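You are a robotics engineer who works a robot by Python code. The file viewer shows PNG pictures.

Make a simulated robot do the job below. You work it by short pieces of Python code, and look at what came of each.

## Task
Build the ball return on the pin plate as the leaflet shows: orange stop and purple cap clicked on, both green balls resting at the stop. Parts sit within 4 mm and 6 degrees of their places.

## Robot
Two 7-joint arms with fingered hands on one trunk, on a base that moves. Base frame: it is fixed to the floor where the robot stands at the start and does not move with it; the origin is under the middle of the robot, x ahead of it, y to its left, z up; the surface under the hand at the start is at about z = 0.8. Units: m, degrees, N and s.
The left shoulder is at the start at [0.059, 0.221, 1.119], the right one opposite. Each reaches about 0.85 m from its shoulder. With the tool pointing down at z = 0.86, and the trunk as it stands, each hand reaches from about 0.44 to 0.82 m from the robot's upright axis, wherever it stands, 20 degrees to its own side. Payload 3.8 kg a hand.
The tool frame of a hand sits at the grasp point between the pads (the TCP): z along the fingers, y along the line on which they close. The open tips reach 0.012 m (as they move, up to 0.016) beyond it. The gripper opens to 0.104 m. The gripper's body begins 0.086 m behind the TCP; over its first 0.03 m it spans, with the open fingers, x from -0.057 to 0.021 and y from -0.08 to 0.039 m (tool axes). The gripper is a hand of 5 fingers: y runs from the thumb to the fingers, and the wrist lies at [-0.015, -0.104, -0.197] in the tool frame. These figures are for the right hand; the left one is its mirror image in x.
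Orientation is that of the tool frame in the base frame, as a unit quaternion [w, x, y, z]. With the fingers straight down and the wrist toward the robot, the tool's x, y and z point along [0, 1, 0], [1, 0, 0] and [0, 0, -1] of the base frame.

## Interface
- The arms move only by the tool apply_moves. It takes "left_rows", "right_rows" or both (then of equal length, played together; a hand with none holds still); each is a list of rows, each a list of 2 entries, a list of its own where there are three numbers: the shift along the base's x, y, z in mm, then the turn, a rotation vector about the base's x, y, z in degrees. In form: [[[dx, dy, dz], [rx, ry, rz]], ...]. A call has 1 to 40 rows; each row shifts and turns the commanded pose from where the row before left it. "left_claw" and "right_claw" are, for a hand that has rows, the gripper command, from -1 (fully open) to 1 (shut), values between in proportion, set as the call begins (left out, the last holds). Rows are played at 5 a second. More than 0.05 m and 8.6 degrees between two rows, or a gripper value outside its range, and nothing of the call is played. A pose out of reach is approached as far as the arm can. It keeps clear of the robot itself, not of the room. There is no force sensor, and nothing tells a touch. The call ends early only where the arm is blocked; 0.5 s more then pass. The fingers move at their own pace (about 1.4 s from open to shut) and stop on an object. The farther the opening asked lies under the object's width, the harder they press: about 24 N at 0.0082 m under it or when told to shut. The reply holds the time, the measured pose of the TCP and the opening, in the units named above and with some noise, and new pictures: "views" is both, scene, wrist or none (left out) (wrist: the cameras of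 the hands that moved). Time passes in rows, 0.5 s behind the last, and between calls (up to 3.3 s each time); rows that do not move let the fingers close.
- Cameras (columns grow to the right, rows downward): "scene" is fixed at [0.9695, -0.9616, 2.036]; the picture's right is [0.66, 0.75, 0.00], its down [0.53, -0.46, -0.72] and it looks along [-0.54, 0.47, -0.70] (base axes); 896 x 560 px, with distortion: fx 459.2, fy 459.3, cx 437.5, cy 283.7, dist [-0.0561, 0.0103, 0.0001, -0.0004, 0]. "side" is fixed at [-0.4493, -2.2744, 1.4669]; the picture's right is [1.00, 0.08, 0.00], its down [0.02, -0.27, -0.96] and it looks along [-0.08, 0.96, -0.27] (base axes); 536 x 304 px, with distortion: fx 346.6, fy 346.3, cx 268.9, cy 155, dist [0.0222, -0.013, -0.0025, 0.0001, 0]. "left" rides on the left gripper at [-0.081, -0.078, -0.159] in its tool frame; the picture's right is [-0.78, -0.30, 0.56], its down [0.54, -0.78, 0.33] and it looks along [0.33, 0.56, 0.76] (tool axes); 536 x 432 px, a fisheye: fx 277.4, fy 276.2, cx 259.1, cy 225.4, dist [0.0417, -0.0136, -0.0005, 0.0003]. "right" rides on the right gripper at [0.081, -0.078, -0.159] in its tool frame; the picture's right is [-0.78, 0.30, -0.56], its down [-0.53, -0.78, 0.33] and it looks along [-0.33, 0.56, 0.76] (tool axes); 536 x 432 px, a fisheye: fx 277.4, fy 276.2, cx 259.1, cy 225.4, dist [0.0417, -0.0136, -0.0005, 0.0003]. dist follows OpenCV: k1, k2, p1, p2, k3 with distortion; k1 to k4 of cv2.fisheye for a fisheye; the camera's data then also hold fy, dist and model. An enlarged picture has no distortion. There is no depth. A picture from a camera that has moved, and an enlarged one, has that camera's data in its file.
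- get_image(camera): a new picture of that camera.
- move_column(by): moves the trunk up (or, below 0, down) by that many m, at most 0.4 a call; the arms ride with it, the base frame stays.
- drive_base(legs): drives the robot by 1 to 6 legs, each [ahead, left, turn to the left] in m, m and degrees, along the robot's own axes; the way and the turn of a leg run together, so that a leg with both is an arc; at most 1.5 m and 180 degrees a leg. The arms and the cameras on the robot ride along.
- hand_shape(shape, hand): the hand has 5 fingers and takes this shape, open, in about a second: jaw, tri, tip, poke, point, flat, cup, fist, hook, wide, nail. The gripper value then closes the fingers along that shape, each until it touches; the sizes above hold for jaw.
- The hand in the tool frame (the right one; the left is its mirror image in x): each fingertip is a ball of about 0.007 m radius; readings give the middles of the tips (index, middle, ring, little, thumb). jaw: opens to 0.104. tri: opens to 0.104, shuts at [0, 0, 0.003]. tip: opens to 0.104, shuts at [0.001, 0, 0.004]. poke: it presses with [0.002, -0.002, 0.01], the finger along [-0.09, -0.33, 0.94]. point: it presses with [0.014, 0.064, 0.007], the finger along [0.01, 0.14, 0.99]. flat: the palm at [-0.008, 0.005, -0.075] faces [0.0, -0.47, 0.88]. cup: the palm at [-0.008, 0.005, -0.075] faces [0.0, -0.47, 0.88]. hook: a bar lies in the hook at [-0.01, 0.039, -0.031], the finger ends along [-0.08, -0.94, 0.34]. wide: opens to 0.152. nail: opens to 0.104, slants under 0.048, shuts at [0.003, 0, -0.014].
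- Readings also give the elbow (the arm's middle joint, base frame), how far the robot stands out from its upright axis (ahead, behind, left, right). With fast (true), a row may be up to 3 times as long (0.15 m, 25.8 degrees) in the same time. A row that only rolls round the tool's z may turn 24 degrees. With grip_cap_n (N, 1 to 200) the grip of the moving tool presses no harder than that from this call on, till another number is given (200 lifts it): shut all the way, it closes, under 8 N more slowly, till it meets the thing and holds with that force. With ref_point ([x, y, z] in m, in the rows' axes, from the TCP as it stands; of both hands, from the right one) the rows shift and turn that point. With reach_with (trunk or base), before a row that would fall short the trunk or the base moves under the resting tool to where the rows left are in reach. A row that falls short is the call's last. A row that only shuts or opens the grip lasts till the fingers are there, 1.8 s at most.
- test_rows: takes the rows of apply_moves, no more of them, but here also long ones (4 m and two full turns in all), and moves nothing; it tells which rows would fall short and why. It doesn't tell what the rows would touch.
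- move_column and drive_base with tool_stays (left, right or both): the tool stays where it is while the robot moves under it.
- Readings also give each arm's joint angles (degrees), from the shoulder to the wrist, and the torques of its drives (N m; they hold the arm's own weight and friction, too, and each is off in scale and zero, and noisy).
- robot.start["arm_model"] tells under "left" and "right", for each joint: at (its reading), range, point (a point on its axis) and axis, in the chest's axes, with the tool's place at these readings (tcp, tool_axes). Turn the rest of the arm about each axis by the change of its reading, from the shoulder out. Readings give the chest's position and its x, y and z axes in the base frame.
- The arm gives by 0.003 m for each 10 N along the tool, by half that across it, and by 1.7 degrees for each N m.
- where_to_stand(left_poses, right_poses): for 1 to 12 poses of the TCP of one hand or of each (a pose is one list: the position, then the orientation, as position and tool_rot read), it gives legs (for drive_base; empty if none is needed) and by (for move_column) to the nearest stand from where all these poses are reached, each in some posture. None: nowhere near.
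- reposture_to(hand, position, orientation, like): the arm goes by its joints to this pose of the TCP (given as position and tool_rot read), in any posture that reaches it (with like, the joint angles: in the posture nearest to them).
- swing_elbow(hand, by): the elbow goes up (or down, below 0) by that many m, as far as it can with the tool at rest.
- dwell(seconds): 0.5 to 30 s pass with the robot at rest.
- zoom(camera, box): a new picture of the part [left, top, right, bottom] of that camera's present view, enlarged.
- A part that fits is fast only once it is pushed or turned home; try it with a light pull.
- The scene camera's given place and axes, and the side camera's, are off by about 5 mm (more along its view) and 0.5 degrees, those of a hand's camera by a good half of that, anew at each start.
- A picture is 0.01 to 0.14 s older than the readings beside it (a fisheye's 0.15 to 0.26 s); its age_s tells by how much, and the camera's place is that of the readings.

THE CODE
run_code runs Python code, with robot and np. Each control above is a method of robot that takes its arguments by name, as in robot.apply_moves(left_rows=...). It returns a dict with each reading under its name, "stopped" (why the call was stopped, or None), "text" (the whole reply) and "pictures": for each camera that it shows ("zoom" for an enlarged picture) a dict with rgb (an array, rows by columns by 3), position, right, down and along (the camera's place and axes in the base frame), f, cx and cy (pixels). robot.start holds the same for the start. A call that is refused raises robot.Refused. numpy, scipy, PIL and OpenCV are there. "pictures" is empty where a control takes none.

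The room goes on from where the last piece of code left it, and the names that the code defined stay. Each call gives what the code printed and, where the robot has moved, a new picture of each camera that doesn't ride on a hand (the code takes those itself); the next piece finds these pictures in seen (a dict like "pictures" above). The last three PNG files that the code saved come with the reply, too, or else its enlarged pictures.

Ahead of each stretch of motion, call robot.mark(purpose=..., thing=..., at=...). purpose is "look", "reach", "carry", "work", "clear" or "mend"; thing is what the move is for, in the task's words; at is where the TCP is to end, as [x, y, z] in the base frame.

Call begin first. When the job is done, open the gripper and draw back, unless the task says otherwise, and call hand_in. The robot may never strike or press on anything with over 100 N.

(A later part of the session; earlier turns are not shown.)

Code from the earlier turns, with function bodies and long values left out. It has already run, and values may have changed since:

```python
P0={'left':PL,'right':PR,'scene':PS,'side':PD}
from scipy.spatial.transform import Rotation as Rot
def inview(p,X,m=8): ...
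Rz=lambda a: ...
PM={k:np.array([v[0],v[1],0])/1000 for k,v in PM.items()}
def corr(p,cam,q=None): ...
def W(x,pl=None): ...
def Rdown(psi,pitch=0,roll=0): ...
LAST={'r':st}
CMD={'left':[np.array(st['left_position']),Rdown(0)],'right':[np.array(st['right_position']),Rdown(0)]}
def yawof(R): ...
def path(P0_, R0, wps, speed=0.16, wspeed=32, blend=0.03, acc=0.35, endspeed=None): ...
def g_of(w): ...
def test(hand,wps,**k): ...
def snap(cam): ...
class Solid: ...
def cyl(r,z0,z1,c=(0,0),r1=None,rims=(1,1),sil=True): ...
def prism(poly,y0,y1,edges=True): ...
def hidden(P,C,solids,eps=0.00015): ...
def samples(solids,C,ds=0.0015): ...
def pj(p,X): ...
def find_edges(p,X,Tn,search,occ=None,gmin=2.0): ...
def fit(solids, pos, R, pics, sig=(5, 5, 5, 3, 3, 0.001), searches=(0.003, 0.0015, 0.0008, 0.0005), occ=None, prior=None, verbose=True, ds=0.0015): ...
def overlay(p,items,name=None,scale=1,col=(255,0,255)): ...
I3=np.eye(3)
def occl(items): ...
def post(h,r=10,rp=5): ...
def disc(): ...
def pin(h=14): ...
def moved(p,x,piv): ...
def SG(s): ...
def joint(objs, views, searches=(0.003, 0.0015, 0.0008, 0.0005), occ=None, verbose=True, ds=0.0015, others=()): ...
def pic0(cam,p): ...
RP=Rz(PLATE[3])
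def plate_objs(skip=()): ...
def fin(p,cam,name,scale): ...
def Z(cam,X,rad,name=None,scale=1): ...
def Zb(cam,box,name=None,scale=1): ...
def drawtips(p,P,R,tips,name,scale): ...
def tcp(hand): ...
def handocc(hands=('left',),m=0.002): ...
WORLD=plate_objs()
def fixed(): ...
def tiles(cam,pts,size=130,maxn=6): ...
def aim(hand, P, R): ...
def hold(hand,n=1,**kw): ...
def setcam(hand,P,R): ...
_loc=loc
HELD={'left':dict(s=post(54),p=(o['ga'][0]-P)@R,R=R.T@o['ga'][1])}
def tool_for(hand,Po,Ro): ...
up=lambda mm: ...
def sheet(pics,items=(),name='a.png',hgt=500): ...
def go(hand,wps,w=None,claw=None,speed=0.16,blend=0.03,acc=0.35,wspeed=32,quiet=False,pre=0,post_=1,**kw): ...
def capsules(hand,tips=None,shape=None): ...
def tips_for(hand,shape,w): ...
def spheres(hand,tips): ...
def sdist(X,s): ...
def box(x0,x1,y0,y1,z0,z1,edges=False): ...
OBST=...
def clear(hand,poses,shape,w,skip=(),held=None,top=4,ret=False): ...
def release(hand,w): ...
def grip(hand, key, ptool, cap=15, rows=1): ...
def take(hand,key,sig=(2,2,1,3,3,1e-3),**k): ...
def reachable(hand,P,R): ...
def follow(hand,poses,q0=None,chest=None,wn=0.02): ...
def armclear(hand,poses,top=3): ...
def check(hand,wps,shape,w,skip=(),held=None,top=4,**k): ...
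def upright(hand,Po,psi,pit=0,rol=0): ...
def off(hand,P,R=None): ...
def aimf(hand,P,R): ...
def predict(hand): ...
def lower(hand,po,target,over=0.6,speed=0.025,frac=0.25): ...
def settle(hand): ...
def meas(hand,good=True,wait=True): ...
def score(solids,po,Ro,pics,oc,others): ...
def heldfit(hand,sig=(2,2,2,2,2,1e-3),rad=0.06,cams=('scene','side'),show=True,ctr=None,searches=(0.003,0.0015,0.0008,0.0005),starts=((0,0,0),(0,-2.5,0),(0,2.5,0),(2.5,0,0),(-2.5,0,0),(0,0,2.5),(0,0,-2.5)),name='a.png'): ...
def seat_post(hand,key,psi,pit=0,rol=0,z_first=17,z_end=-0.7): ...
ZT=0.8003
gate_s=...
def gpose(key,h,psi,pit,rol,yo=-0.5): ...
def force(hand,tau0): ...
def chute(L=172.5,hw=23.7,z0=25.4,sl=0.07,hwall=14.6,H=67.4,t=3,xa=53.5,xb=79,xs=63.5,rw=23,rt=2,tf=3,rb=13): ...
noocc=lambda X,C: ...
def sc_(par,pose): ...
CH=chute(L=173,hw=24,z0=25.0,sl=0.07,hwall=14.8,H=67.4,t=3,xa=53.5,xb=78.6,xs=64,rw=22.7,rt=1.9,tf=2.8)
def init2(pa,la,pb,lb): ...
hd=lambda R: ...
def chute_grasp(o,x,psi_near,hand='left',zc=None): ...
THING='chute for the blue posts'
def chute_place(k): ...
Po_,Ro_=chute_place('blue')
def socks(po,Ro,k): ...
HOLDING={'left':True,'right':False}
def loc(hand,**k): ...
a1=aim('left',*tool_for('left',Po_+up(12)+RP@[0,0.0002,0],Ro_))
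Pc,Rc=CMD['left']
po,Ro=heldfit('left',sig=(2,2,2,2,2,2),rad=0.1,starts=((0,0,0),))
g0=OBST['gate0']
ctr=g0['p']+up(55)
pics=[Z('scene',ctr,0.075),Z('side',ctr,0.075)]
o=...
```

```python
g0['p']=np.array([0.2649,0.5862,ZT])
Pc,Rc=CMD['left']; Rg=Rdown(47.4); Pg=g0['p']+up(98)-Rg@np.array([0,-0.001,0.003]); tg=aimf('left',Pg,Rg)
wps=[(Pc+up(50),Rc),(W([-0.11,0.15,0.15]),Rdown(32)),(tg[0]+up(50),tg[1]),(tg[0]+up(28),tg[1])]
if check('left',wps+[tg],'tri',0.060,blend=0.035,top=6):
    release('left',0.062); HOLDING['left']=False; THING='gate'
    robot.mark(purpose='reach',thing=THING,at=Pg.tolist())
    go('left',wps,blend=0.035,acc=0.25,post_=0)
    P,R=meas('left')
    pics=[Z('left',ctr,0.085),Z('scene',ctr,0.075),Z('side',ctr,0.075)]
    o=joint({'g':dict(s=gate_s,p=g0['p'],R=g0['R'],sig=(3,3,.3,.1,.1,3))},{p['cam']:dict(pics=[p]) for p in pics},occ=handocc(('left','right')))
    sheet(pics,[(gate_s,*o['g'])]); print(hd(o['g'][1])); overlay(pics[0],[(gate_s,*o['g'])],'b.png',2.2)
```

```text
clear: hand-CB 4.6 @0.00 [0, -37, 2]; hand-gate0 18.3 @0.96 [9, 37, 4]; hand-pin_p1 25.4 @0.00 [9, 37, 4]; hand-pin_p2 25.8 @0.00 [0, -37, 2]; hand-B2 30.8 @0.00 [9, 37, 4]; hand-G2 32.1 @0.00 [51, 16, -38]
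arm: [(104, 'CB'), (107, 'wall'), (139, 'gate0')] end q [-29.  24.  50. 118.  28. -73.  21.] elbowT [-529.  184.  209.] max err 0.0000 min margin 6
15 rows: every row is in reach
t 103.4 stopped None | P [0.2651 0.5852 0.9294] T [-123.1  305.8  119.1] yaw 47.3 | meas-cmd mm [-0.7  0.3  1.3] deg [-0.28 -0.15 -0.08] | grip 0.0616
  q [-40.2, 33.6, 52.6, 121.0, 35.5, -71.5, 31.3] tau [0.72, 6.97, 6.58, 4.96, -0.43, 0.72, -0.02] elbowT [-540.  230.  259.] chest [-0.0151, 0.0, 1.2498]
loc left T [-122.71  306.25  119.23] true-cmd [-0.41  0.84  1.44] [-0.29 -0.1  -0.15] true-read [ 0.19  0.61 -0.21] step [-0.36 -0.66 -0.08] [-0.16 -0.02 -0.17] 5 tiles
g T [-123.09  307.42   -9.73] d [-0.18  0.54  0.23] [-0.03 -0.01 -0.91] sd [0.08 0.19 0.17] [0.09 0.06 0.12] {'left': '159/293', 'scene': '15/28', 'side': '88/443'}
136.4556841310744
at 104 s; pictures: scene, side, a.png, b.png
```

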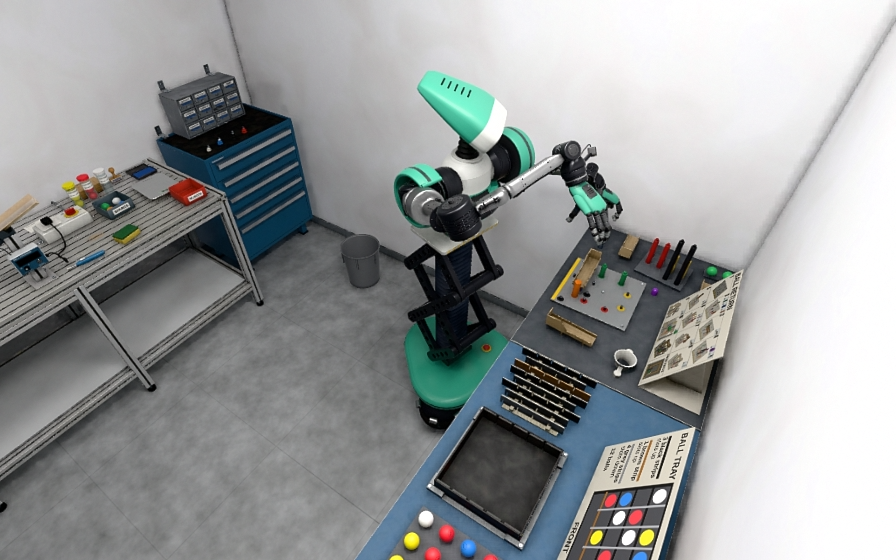

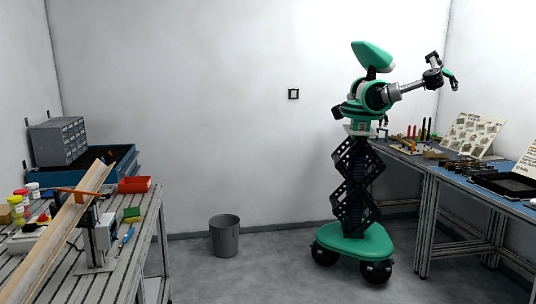

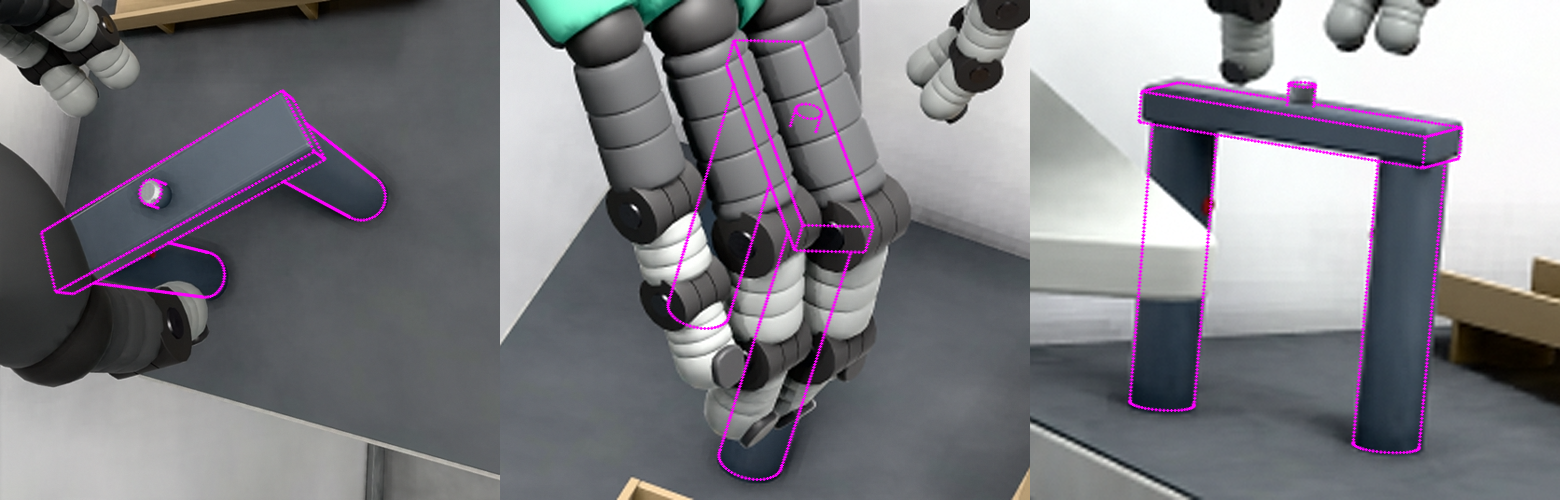

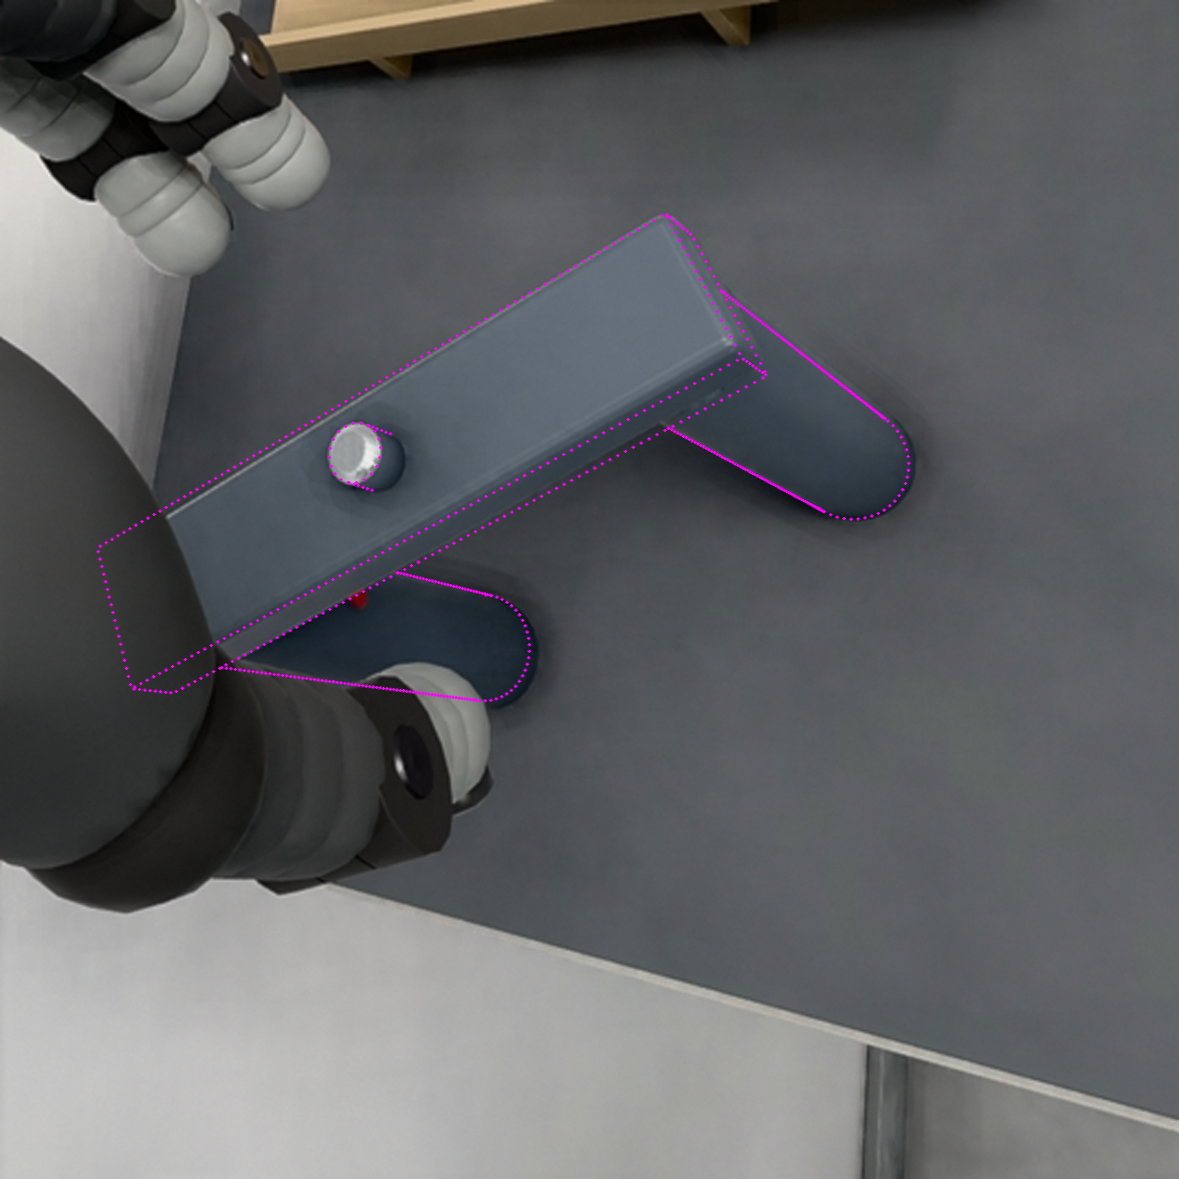

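```python
def gate(hw=9.7,hl=49.7,H=103.5,zb=93.5,rp=4,hp=8): return [cyl(10,0,zb,c=(40,0),rims=(1,0)),cyl(10,0,zb,c=(-40,0),rims=(1,0)),box(-hl,hl,-hw,hw,zb,H,True),cyl(rp,H,H+hp-1,rims=(1,1))]
def tune(mk,par,pose,pics,oc,sig,rounds=3,stp=0.15):
    for rnd in range(rounds):
        pose=joint({'o':dict(s=mk(**par),p=pose[0],R=pose[1],sig=sig)},{p['cam']+str(i):dict(pics=[p]) for i,p in enumerate(pics)},occ=oc,searches=(0.002,0.001,0.0005) if rnd==0 else (0.0008,0.0005))['o']
        def sc(par):
            S=mk(**par); s=0
            for p in pics:
                Pm,Tn=samples(S,(p['position']-pose[0])@pose[1],0.001); X=Pm@pose[1].T+pose[0]; m=~oc(X,p['position'])
                if m.sum()<3: continue
                ok,e,nn,ppm,wt=find_edges(p,X[m],Tn[m]@pose[1].T,0.0009); r_=((pj(p,X[m])-e)*nn).sum(1)/ppm
                s+=(ok*wt*np.clip(ppm/3000,0.3,1.5)*(np.exp(-0.5*(r_/0.0003)**2)-0.3)).sum()
            return s
        for k in par:
            vals=[par[k]+stp*i for i in (-6,-4,-2,-1,0,1,2,4,6)]; par[k]=round(vals[int(np.argmax([sc(dict(par,**{k:v})) for v in vals]))],2)
        print(par)
    return par,pose
gpar,gp=tune(gate,dict(hw=9.7,hl=49.7,H=103.5,zb=93.5,rp=4,hp=8),o['g'],[pics[0],pics[2]],handocc(('left','right')),(3,3,.1,.1,.1,3))
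gate_s=gate(**gpar); print(hd(gp[1]))
overlay(pics[0],[(gate_s,*gp)],'b.png',2.2); overlay(pics[2],[(gate_s,*gp)],'c.png',2.4);
```

```text
o T [-123.01  306.94   -9.69] d [ 0.2  -0.44  0.04] [ 0.   -0.02  0.82] sd [0.1  0.19 0.08] [0.09 0.07 0.15] {'left0': '146/325', 'side1': '174/456'}
{'hw': 10.6, 'hl': 49.7, 'H': 103.2, 'zb': 93.8, 'rp': 3.7, 'hp': 8.9}
o T [-122.93  306.88   -9.66] d [ 0.09 -0.04  0.03] [-0.01 -0.02  0.22] sd [0.09 0.16 0.08] [0.08 0.06 0.11] {'left0': '225/371', 'side1': '186/437'}
{'hw': 10.6, 'hl': 49.7, 'H': 103.2, 'zb': 93.8, 'rp': 3.85, 'hp': 9.8}
o T [-122.92  306.88   -9.63] d [0.01 0.   0.02] [ 0.   -0.01 -0.01] sd [0.09 0.16 0.08] [0.08 0.06 0.11] {'left0': '229/373', 'side1': '170/442'}
{'hw': 10.6, 'hl': 49.7, 'H': 103.2, 'zb': 93.8, 'rp': 3.85, 'hp': 9.65}
137.48801912384528
at 104 s; pictures: b.png, c.png
```

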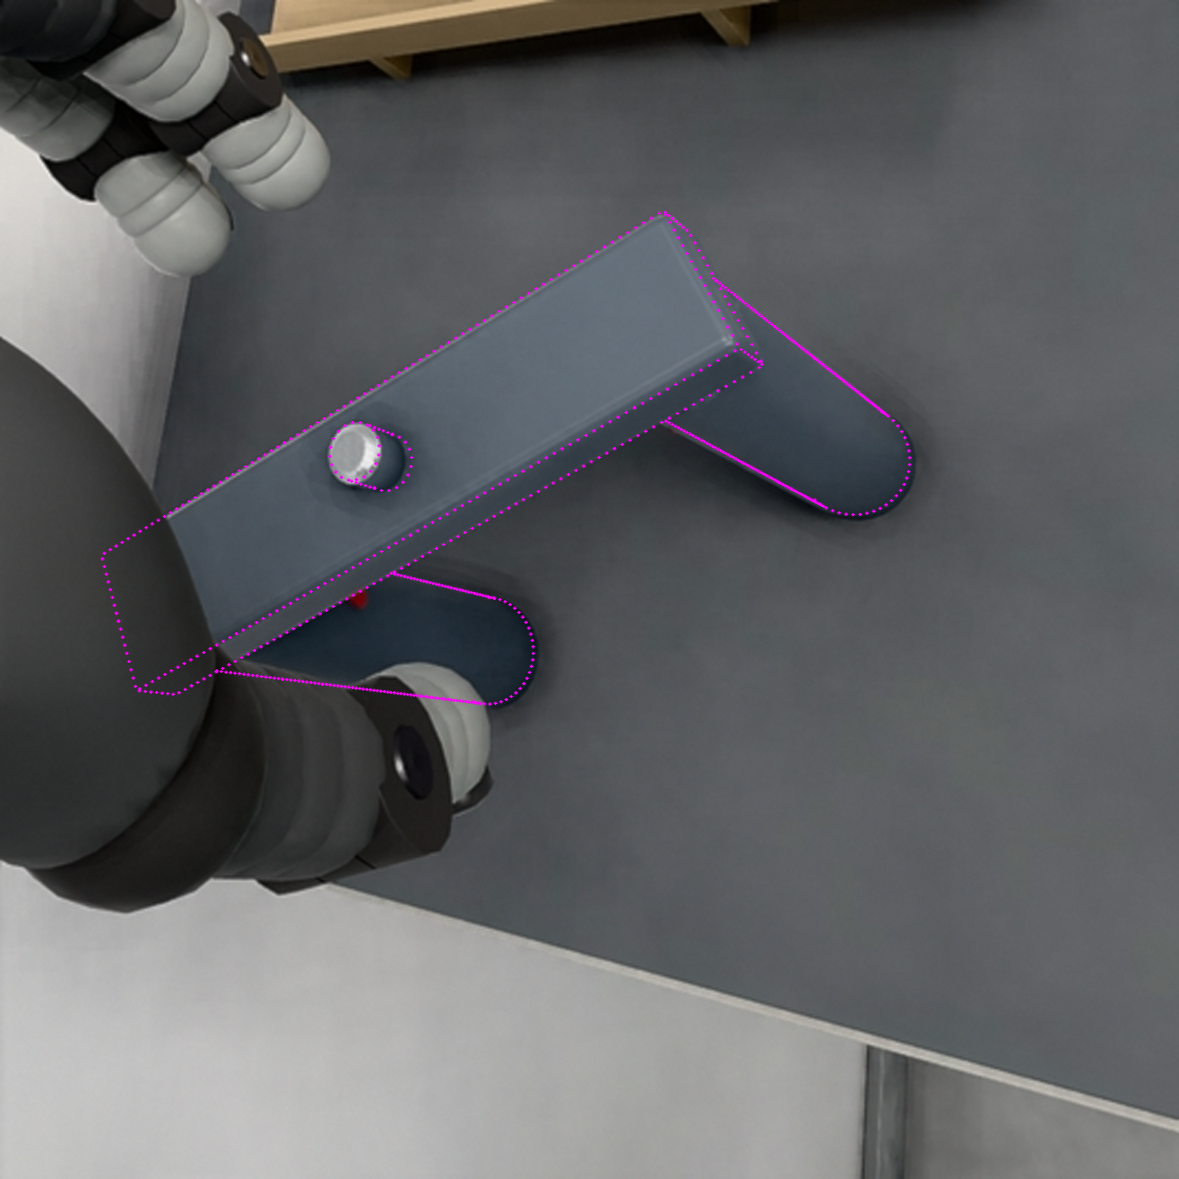

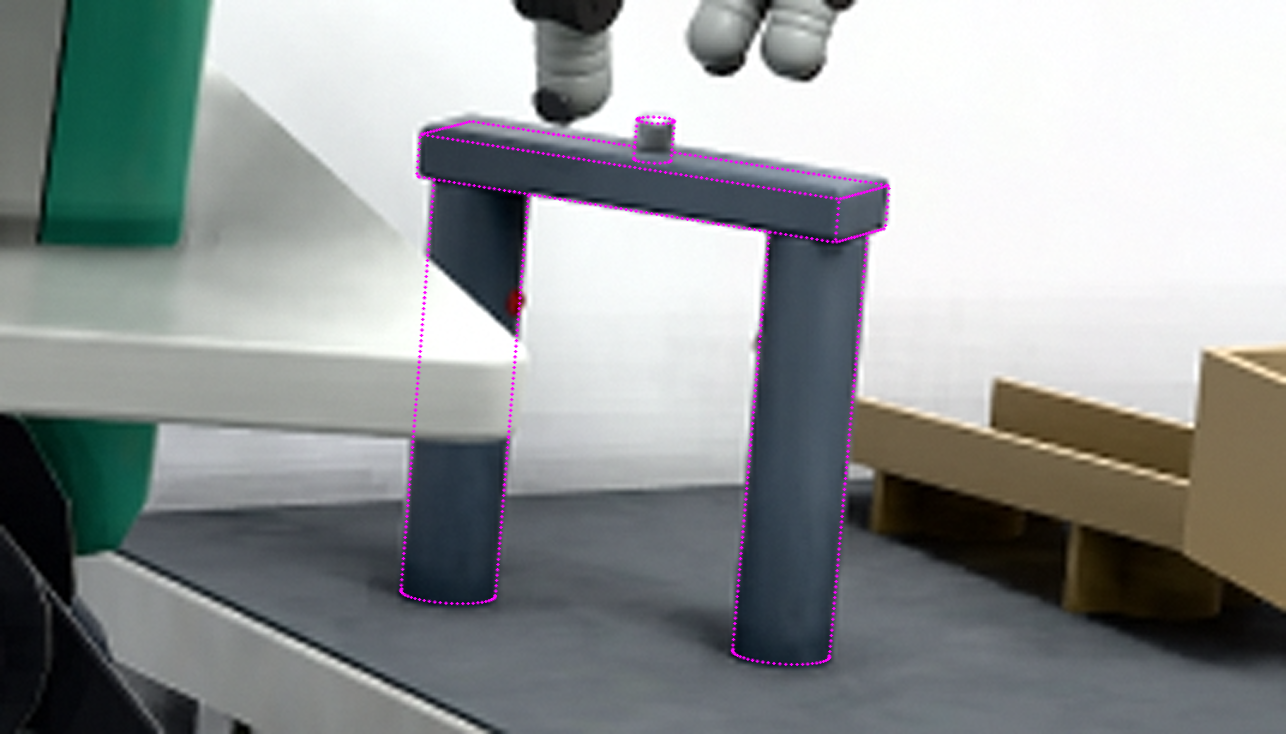

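```python
gate_s=gate(hw=10.5,hl=49.7,H=103.9,zb=93.8,rp=3.9,hp=8.8)
OBST.pop('gate0'); WORLD['gate']=dict(s=gate_s,p=np.r_[gp[0][:2],ZT+0.0001],R=Rz(np.radians(137.45)))
Rg=Rdown(47.45); Pg=WORLD['gate']['p']+up(98.8)-Rg@np.array([0,-0.001,0.0033]); tg=aim('left',Pg,Rg)
go('left',[tg],w=0.036,speed=0.04,acc=0.15,post_=0)
P,R=meas('left'); e=(Pg-P)@R*1000; print('err in tool',e.round(1),LAST['r']['left_fingertips'])
if np.abs(e).max()<1.6:
    r=hold('left',1,claw=1,grip_cap_n=15); LAST['r']=robot.dwell(seconds=1.5); print(LAST['r']['left_fingertips'],LAST['r']['left_grip_width'])
    po,Ro=take('left','gate',sig=(2,2,1,2,2,2),rad=0.08,cams=('side',),starts=((0,0,0),(0,-2,0),(0,2,0))); HOLDING['left']=True
```

```text
t 105.3 stopped None | P [0.2664 0.5856 0.9014] T [-121.8  305.9   91.1] yaw 47.5 | meas-cmd mm [ 0.3 -0.6  0.3] deg [-0.01 -0.34 -0.05] | grip 0.0368
  q [-39.5, 32.1, 49.0, 118.8, 32.2, -67.6, 31.7] tau [-0.15, 7.71, 6.63, 4.78, -0.36, 0.61, -0.05] elbowT [-549.  222.  253.] chest [-0.0151, -0.0001, 1.2498]
loc left T [-121.35  306.93   92.02] true-cmd [0.41 0.56 1.22] [-0.24 -0.24 -0.11] true-read [0.33 0.82 0.78] step [ 0.26 -0.09  0.21] [ 0.04 -0.13  0.04] 4 tiles
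err in tool [ 0.8 -0.3 -0.2] [[-0.0085, 0.0247, 0.0042], [0.0088, 0.0246, 0.0039], [0.0244, -0.0072, -0.0553], [0.0354, -0.008, -0.0618], [0.0002, -0.0263, 0.0019]]
t 107.7 stopped None | P [0.2639 0.5864 0.9021] T [-124.   307.3   91.8] yaw 47.5 | meas-cmd mm [-2.2  0.2  1. ] deg [-0.07 -0.19 -0.05] | grip 0.0184
  q [-39.5, 32.2, 49.0, 118.6, 32.3, -67.6, 31.7] tau [0.8, 7.62, 6.41, 5.35, -0.41, 0.69, -0.01] elbowT [-549.  222.  253.] chest [-0.015, 0.0001, 1.2498]
[[-0.0081, 0.0132, 0.0039], [0.0088, 0.0138, 0.003], [0.0252, -0.0048, -0.0653], [0.0369, -0.0062, -0.07], [-0.0005, -0.0168, 0.0023]] 0.0183
loc left T [-121.5   307.27   91.11] true-cmd [0.18 0.85 0.31] [-0.34 -0.34 -0.11] true-read [ 2.39  0.51 -0.73] step [ 0.88  0.11 -0.86] [-0.1  -0.11 -0.01] 3 tiles
held T [-123.91  305.79   -8.42] d [-0.02 -0.07  0.19] [ 0.02  0.02 -0.03] sd [0.1  0.17 0.12] [0.1  0.07 0.13] {'left': '171/297', 'side': '185/449'}
held in tool [ 0.4  -3.03 99.52] tilt(T) [-0.09  0.24] yawT 123.21 score 370/834
at 109 s; pictures: scene, side, a.png
```

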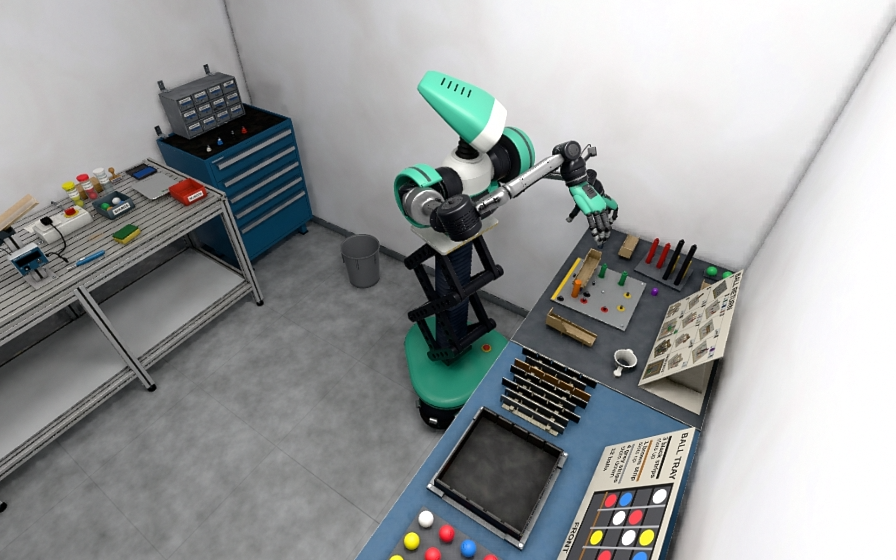

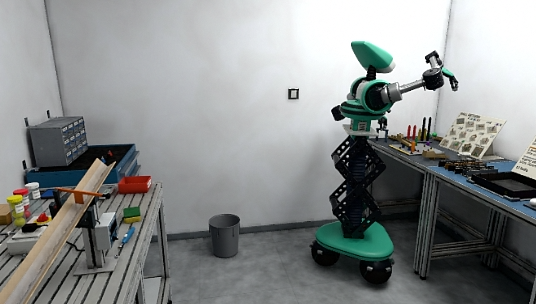

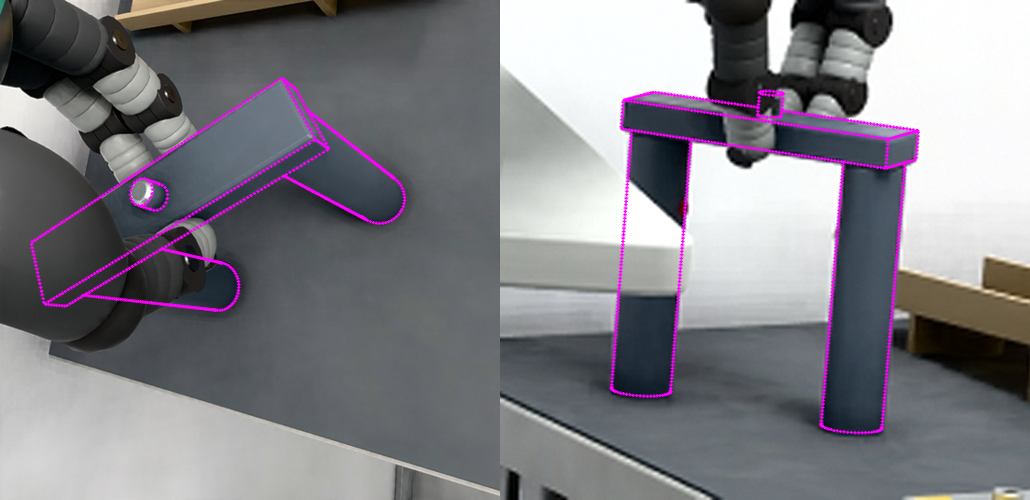

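```python
Pg_,Rg_=W([-0.085,0.022,0]),RP.copy()
Pc,Rc=CMD['left']; tgt=aimf('left',*tool_for('left',Pg_+up(68),Rg_)); print(yawof(tgt[1]))
wps=[(Pc+up(55),Rc),(W([-0.115,0.24,0.205]),Rdown(15)),(W([-0.095,0.10,0.22]),Rdown(-48)),(tgt[0]+up(40),tgt[1]),tgt]
if check('left',wps,'tri',0.018,held=HELD['left'],blend=0.035,top=6,speed=0.14,wspeed=38):
    robot.mark(purpose='carry',thing=THING,at=tgt[0].tolist())
    go('left',wps,blend=0.035,speed=0.14,wspeed=38,acc=0.25,post_=0)
    P,R=meas('left'); po,Ro=heldfit('left',sig=(4,4,2,3,3,3),rad=0.085,searches=(0.005,0.003,0.0015,0.0008,0.0005))
    def legs(po,Ro): print('feet off',[(((po+Ro@[x,0,0])-(Pg_+Rg_@[x,0,0]))@RP*1000).round(1) for x in (-0.04,0.04)],'rot',np.degrees(Rot.from_matrix(Ro@Rg_.T).as_rotvec()@RP).round(2))
    legs(po,Ro)
```

```text
-75.75447904233752
clear: part-table 1.1 @0.00 [-50, -2, 99]; part-CB 7.1 @1.00 [-30, -6, 99]; part-G2 41.1 @1.00 [40, -14, 100]; part-B2 42.4 @1.00 [-30, -6, 99]; part-pin_p2 51.6 @1.00 [-43, 7, 100]; part-pin_p1 51.7 @1.00 [37, 6, 100]
arm: [(71, 'wall'), (168, 'CB'), (221, 'cA')] end q [ -5.  76.   4. 110. 108. -71. -63.] elbowT [-357.  287.  367.] max err 0.0000 min margin 18
22 rows: every row is in reach
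t 114.3 stopped None | P [0.3771 0.3226 0.9767] T [-84.   23.  166.4] yaw -75.6 | meas-cmd mm [ 0.9 -0.6  0.8] deg [0.1  0.24 0.12] | grip 0.0172
  q [-27.7, 90.4, 18.1, 110.0, 120.9, -60.0, -68.0] tau [8.42, 8.11, 8.22, 0.85, 0.6, 0.29, -0.03] elbowT [-344.  290.  432.] chest [-0.0141, -0.0, 1.2495]
loc left T [-82.54  18.53 164.9 ] true-cmd [ 3.48 -4.61 -0.78] [-0.03  0.38 -0.28] true-read [ 4.37 -4.49 -0.33] step [ 2.85  0.47 -1.43] [ 0.01  0.34 -0.29] 5 tiles
held T [-86.    22.76  66.48] d [-0.01 -0.    0.  ] [-0.    0.01  0.  ] sd [0.08 0.1  0.09] [0.08 0.06 0.11] {'left': '149/302', 'scene': '217/385', 'side': '140/403'}
held in tool [-3.08 -4.29 98.43] tilt(T) [ 2.19 -0.34] yawT -1.51 score 588/1211
feet off [array([-1. ,  1.8, 68. ]), array([-1. , -0.3, 64.9])] rot [ 0.31  2.2  -1.52]
at 115 s; pictures: scene, side, a.png
```

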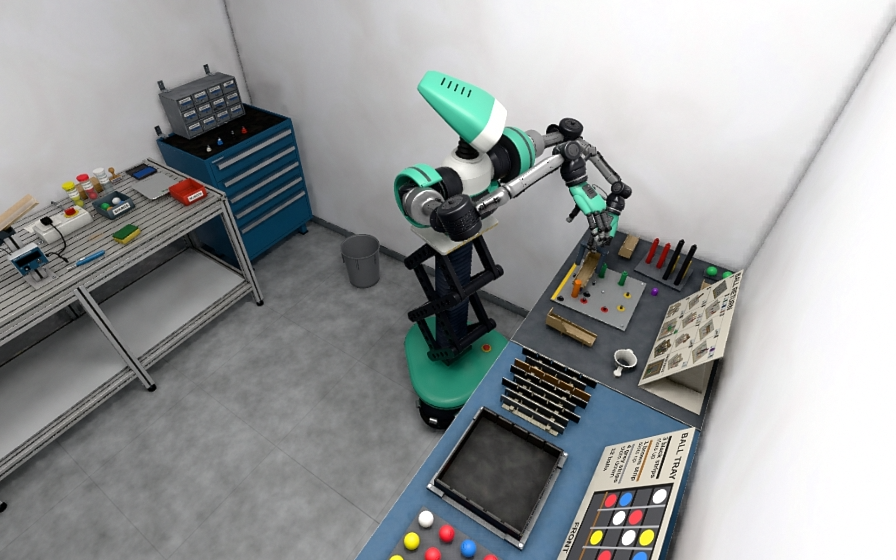

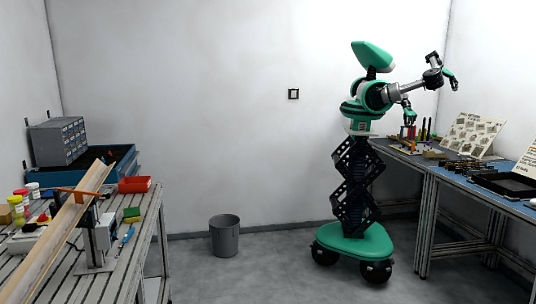

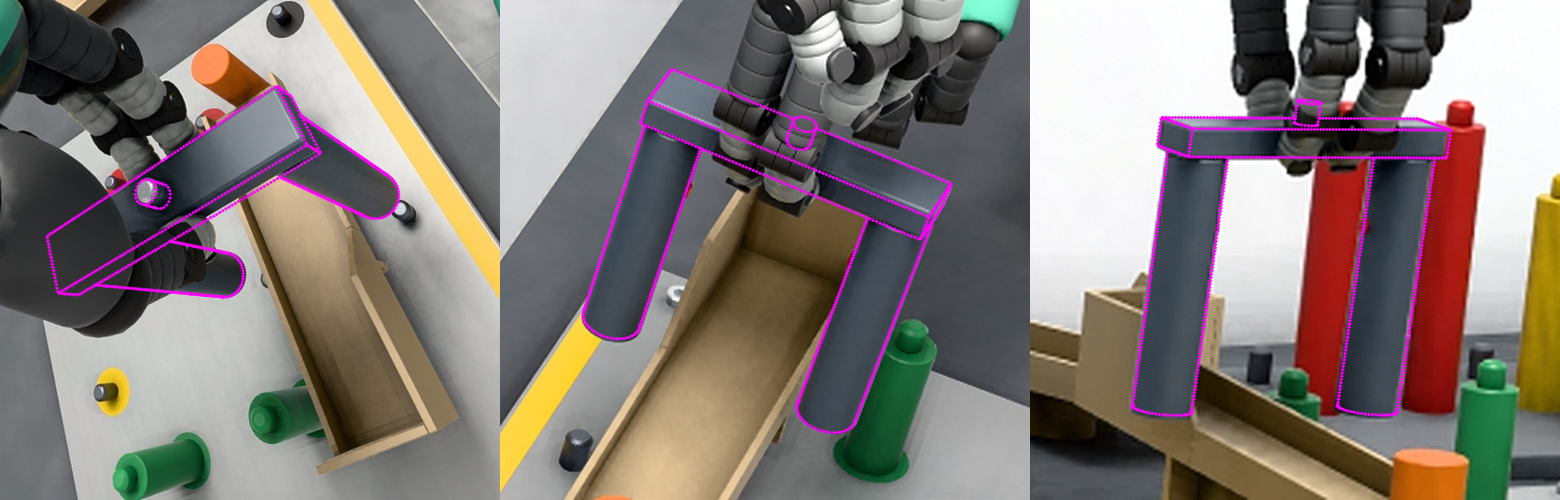

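```python
a1=aim('left',*tool_for('left',Pg_+up(58),Rg_)); a2=aim('left',*tool_for('left',Pg_+up(18),Rg_))
robot.mark(purpose='carry',thing=THING,at=(a2[0]-up(18)).tolist())
go('left',[a1,a2],speed=0.045,acc=0.15,wspeed=12,blend=0.005,post_=0)
P,R=meas('left'); po,Ro=heldfit('left',sig=(3,3,2,2,2,2),rad=0.085); legs(po,Ro)
```

```text
t 116.6 stopped None | P [0.3728 0.3232 0.9281] T [-88.   24.8 117.8] yaw -74.4 | meas-cmd mm [-0.9  0.9  0.6] deg [ 0.09  0.28 -0.12] | grip 0.0167
  q [-29.9, 91.6, 11.5, 110.1, 120.8, -49.8, -72.6] tau [7.87, 8.08, 7.6, 1.07, 0.65, 0.32, -0.06] elbowT [-344.  291.  436.] chest [-0.0143, 0.0002, 1.2495]
loc left T [-85.31  20.04 116.3 ] true-cmd [ 2.94 -3.   -0.99] [-0.11  0.04 -0.15] true-read [ 3.9  -3.65 -1.74] step [ 1.64  1.52 -2.02] [-0.07 -0.06 -0.07] 5 tiles
held T [-85.27  24.52  19.04] d [-0.01  0.02 -0.02] [ 0.02 -0.01  0.02] sd [0.08 0.14 0.08] [0.08 0.06 0.12] {'left': '202/266', 'scene': '156/368', 'side': '158/357'}
held in tool [-3.71 -5.38 97.14] tilt(T) [-0.07 -0.61] yawT 0.96 score 590/1099
feet off [array([-0.3,  1.9, 19. ]), array([-0.3,  3.2, 19.1])] rot [ 0.61 -0.07  0.96]
at 117 s; pictures: scene, side, a.png
```

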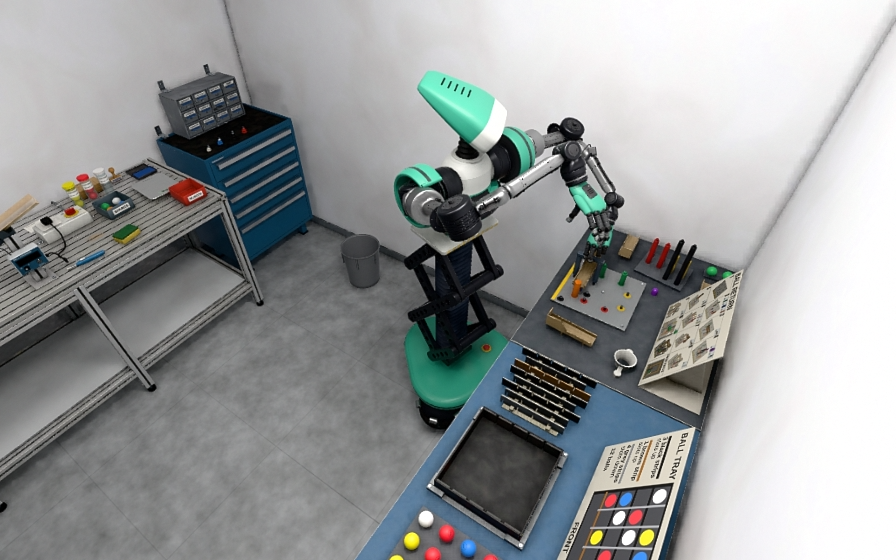

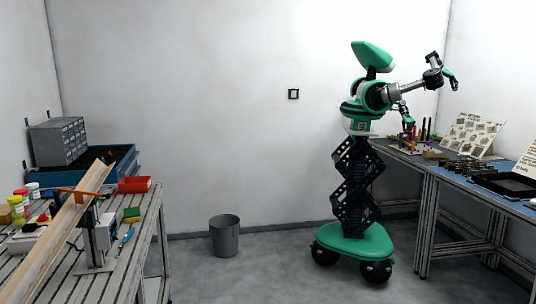

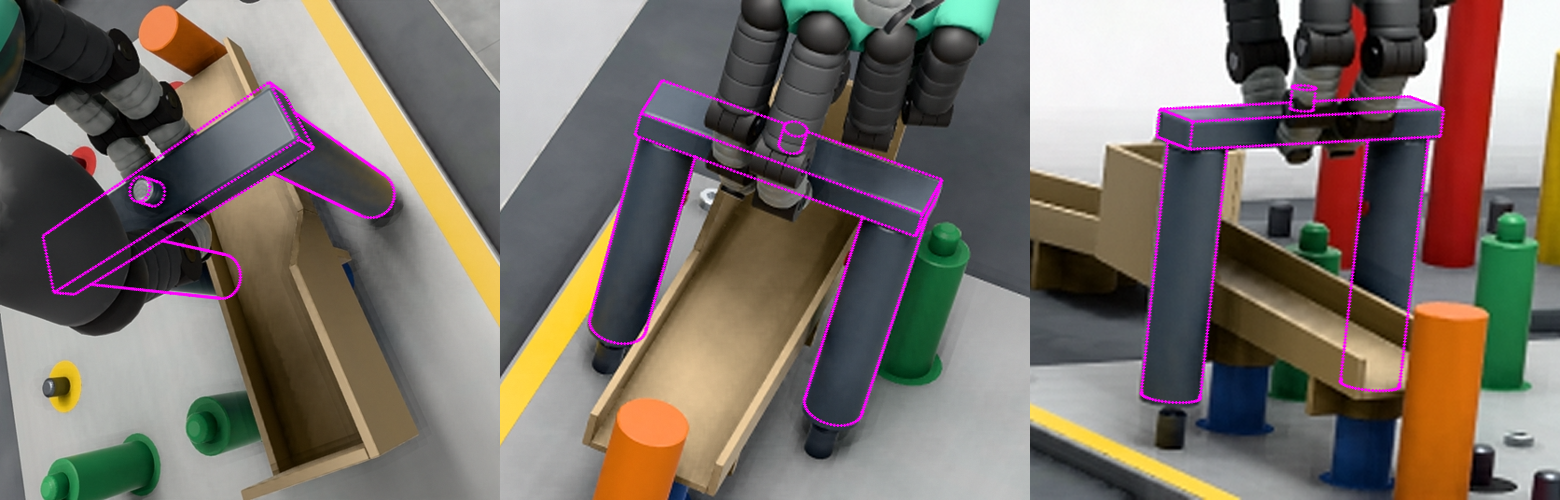

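```python
def legfit(po,Ro,name='a.png'):
    S=[cyl(10,0,93,c=(40,0),rims=(1,0)),cyl(10,0,93,c=(-40,0),rims=(1,0)),box(-50,50,-11,11,93.5,104.3)]
    c=po+up(25); pics=[Z('left',po+Ro@[-0.04,0,0.02],0.04),Z('scene',c,0.045),Z('side',c,0.045)]
    others=[(o['s'],o['p'],o['R']) for k,o in WORLD.items() if not o.get('flat')]
    o=joint({'g':dict(s=S,p=po,R=Ro,sig=(3,3,3,1,1,2),ds=0.001)},{p['cam']:dict(pics=[p]) for p in pics},occ=handocc(('left','right')),searches=(0.002,0.001,0.0005),others=others)['g']
    sheet(pics,[(S,*o)]+[(pin(14.5),W(PM[k]),I3) for k in ('p1','p2')],name); legs(*o); return o
o=legfit(po,Ro); print(LAST['r']['left_fingertips'])
```

```text
g T [-85.32  24.24  16.9 ] d [ 0.03 -0.28 -2.13] [-0.8   0.2   0.13] sd [0.08 0.12 0.14] [0.12 0.08 0.13] {'left': '119/199', 'scene': '200/377', 'side': '183/324'}
feet off [array([-0.3,  1.5, 17.1]), array([-0.3,  3. , 16.7])] rot [-0.1   0.34  1.09]
[[-0.0093, 0.0138, 0.0039], [0.0093, 0.0147, 0.0042], [0.0247, -0.0042, -0.0659], [0.0372, -0.0053, -0.0714], [-0.0005, -0.0168, 0.0023]]
at 117 s; pictures: a.png
```

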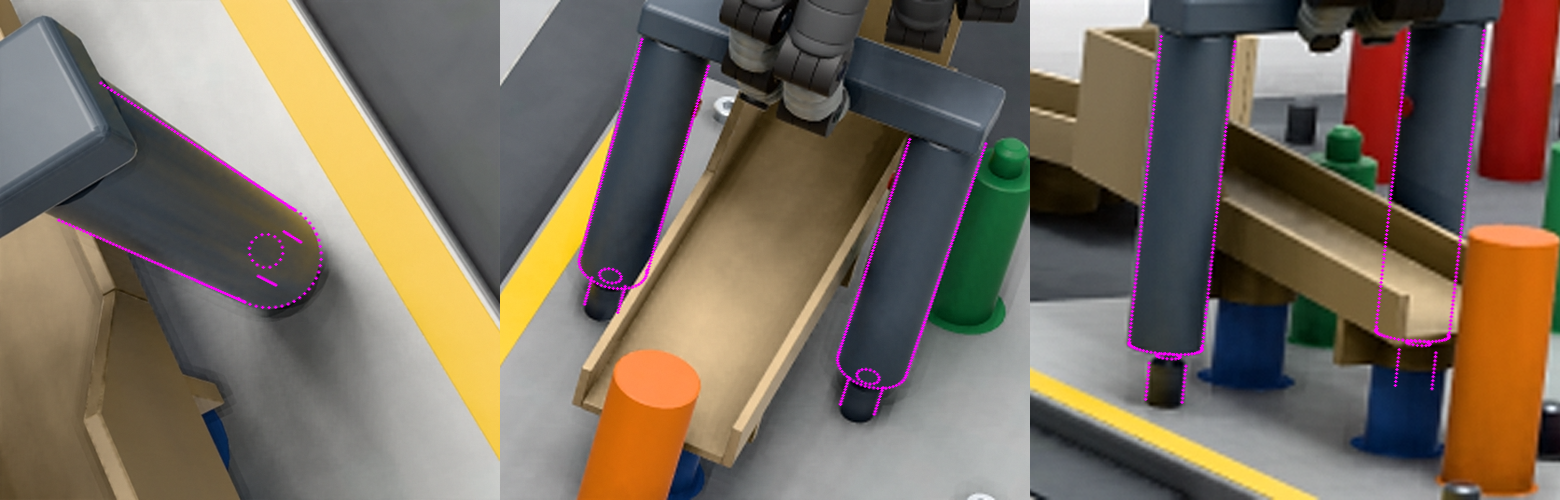

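```python
import inspect
P,R=tcp('left'); h=HELD['left']; h['p']=(o[0]-P)@R; h['R']=R.T@o[1]
a=aim('left',*tool_for('left',Pg_+up(16.5),Rg_))
print(a[0]-CMD['left'][0], np.degrees(Rot.from_matrix(a[1]@CMD['left'][1].T).as_rotvec()))
robot.mark(purpose='carry',thing='gate',at=(a[0]-up(17)).tolist())
r=go('left',[a],speed=0.02,blend=0.002,acc=0.2,wspeed=10,post_=0)
P,R=meas('left'); h=HELD['left']
o=legfit(P+R@h['p'],R@h['R'])
```

```text
[ 0.0003 -0.0024 -0.0004] [ 0.1868 -0.2987 -1.087 ]
t 118.1 stopped None | P [0.3734 0.3196 0.9282] T [-88.3  21.1 117.9] yaw -75.6 | meas-cmd mm [-0.6 -0.3  1.1] deg [-0.12  0.12 -0.31] | grip 0.0166
  q [-30.5, 93.0, 11.5, 110.3, 122.3, -49.0, -74.3] tau [7.73, 8.36, 7.97, 0.66, 0.69, 0.4, -0.04] elbowT [-341.  290.  437.] chest [-0.0158, 0.0005, 1.2492]
loc left T [-86.45  18.55 118.31] true-cmd [ 1.94 -2.32  1.43] [-0.07  0.06 -0.13] true-read [ 2.19 -2.09  0.27] step [-0.91  1.69  1.5 ] [0.04 0.02 0.02] 5 tiles
g T [-84.8   21.76  15.66] d [ 1.29 -0.93 -3.26] [ 0.2  -0.18  1.38] sd [0.08 0.12 0.17] [0.11 0.07 0.13] {'left': '106/139', 'scene': '197/352', 'side': '178/314'}
feet off [array([ 0.2, -1.2, 15.5]), array([ 0.2,  0.7, 15.8])] rot [ 0.18 -0.22  1.4 ]
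at 119 s; pictures: scene, side, a.png
```

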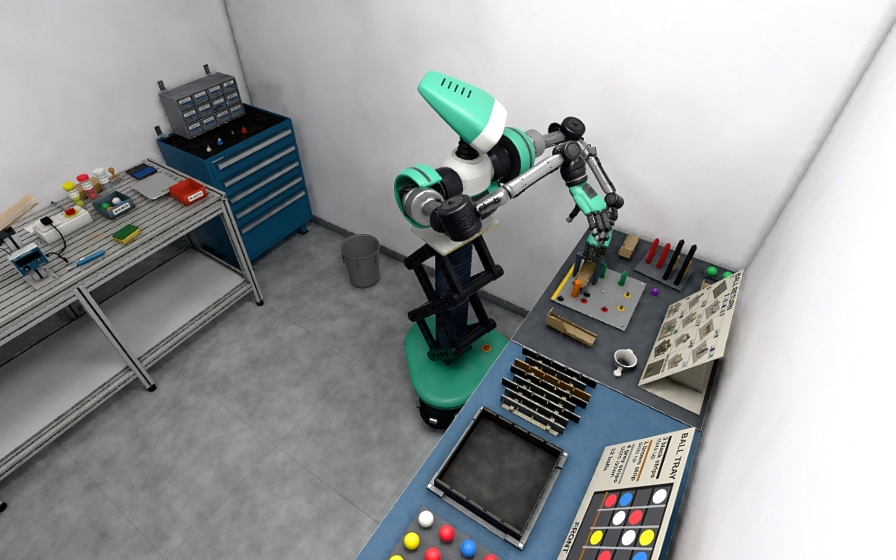

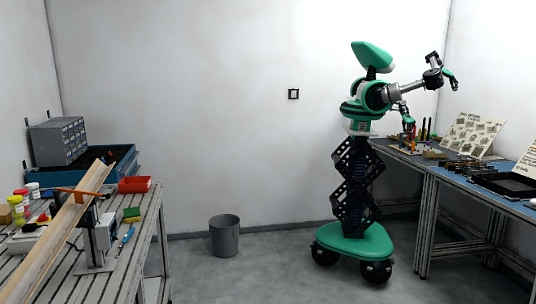

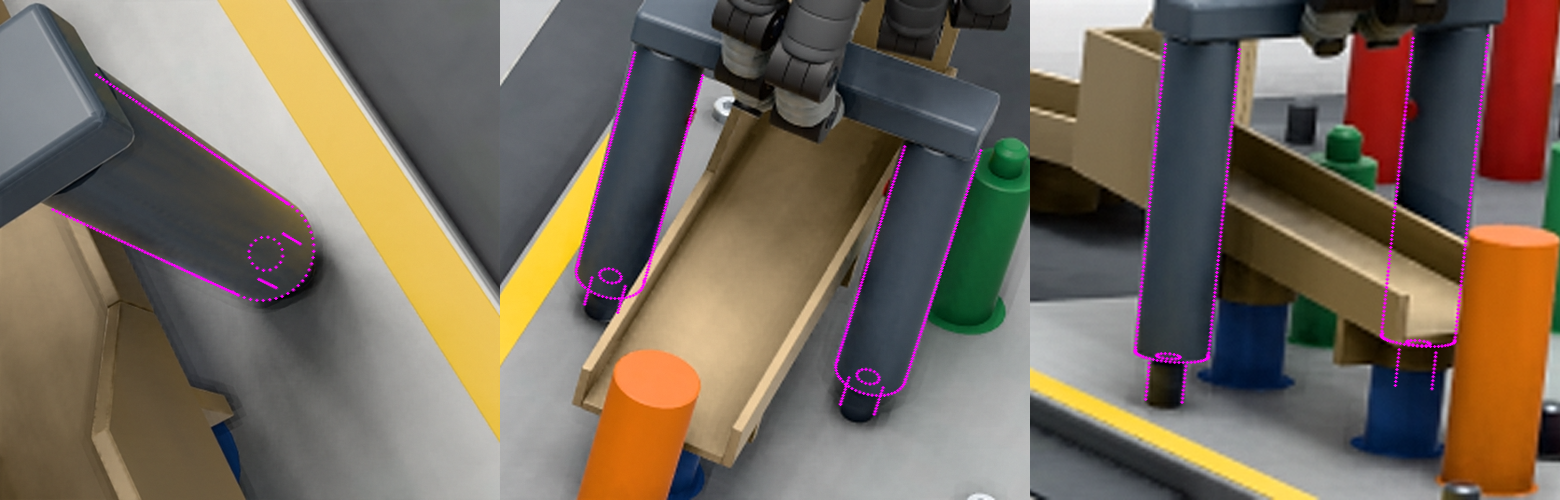

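```python
tau0=np.array(LAST['r']['left_joint torques'])
Pc,Rc=CMD['left']; Rn=Rz(np.radians(-1.1))@Rc
po=o[0]; d=Pg_-po
P1=po+Rz(np.radians(-1.1))@(Pc-po)+[d[0],d[1],-0.0005]
P2=P1.copy(); P2[2]=Pc[2]+d[2]-0.0007
robot.mark(purpose='carry',thing='gate',at=P2.tolist())
r=go('left',[(P1,Rn),(P2,Rn)],speed=0.022,blend=0.001,acc=0.2,wspeed=8,post_=0)
P,R=meas('left',good=False); print(force('left',tau0))
o=legfit(Pg_+up(1),Rg_)
```

```text
t 120.0 stopped None | P [0.3723 0.3209 0.9118] T [-89.   22.7 101.5] yaw -76.5 | meas-cmd mm [-1.4  0.7  1. ] deg [ 0.01  0.13 -0.02] | grip 0.0164
  q [-36.7, 97.5, 12.8, 108.8, 128.3, -44.7, -80.0] tau [7.75, 7.81, 7.41, 0.51, 0.64, 0.24, -0.08] elbowT [-326.  286.  453.] chest [-0.0155, 0.0003, 1.2492]
loc left T [-87.05  18.88 102.49] true-cmd [ 1.54 -2.39  1.98] [-0.06  0.02  0.01] true-read [ 2.92 -3.12  1.05] step [-0.29  0.96  1.46] [ 0.01 -0.01  0.11] 5 tiles
[0.8593 0.0232 0.5076]
g T [-85.63  21.78  -0.07] d [-0.55 -0.37 -1.07] [-0.11  0.16  0.58] sd [0.09 0.15 0.13] [0.14 0.08 0.13] {'left': '100/169', 'scene': '206/336', 'side': '176/296'}
feet off [array([-0.6, -0.6,  0.1]), array([-0.6,  0.2, -0.2])] rot [-0.06  0.18  0.58]
at 121 s; pictures: scene, side, a.png
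```

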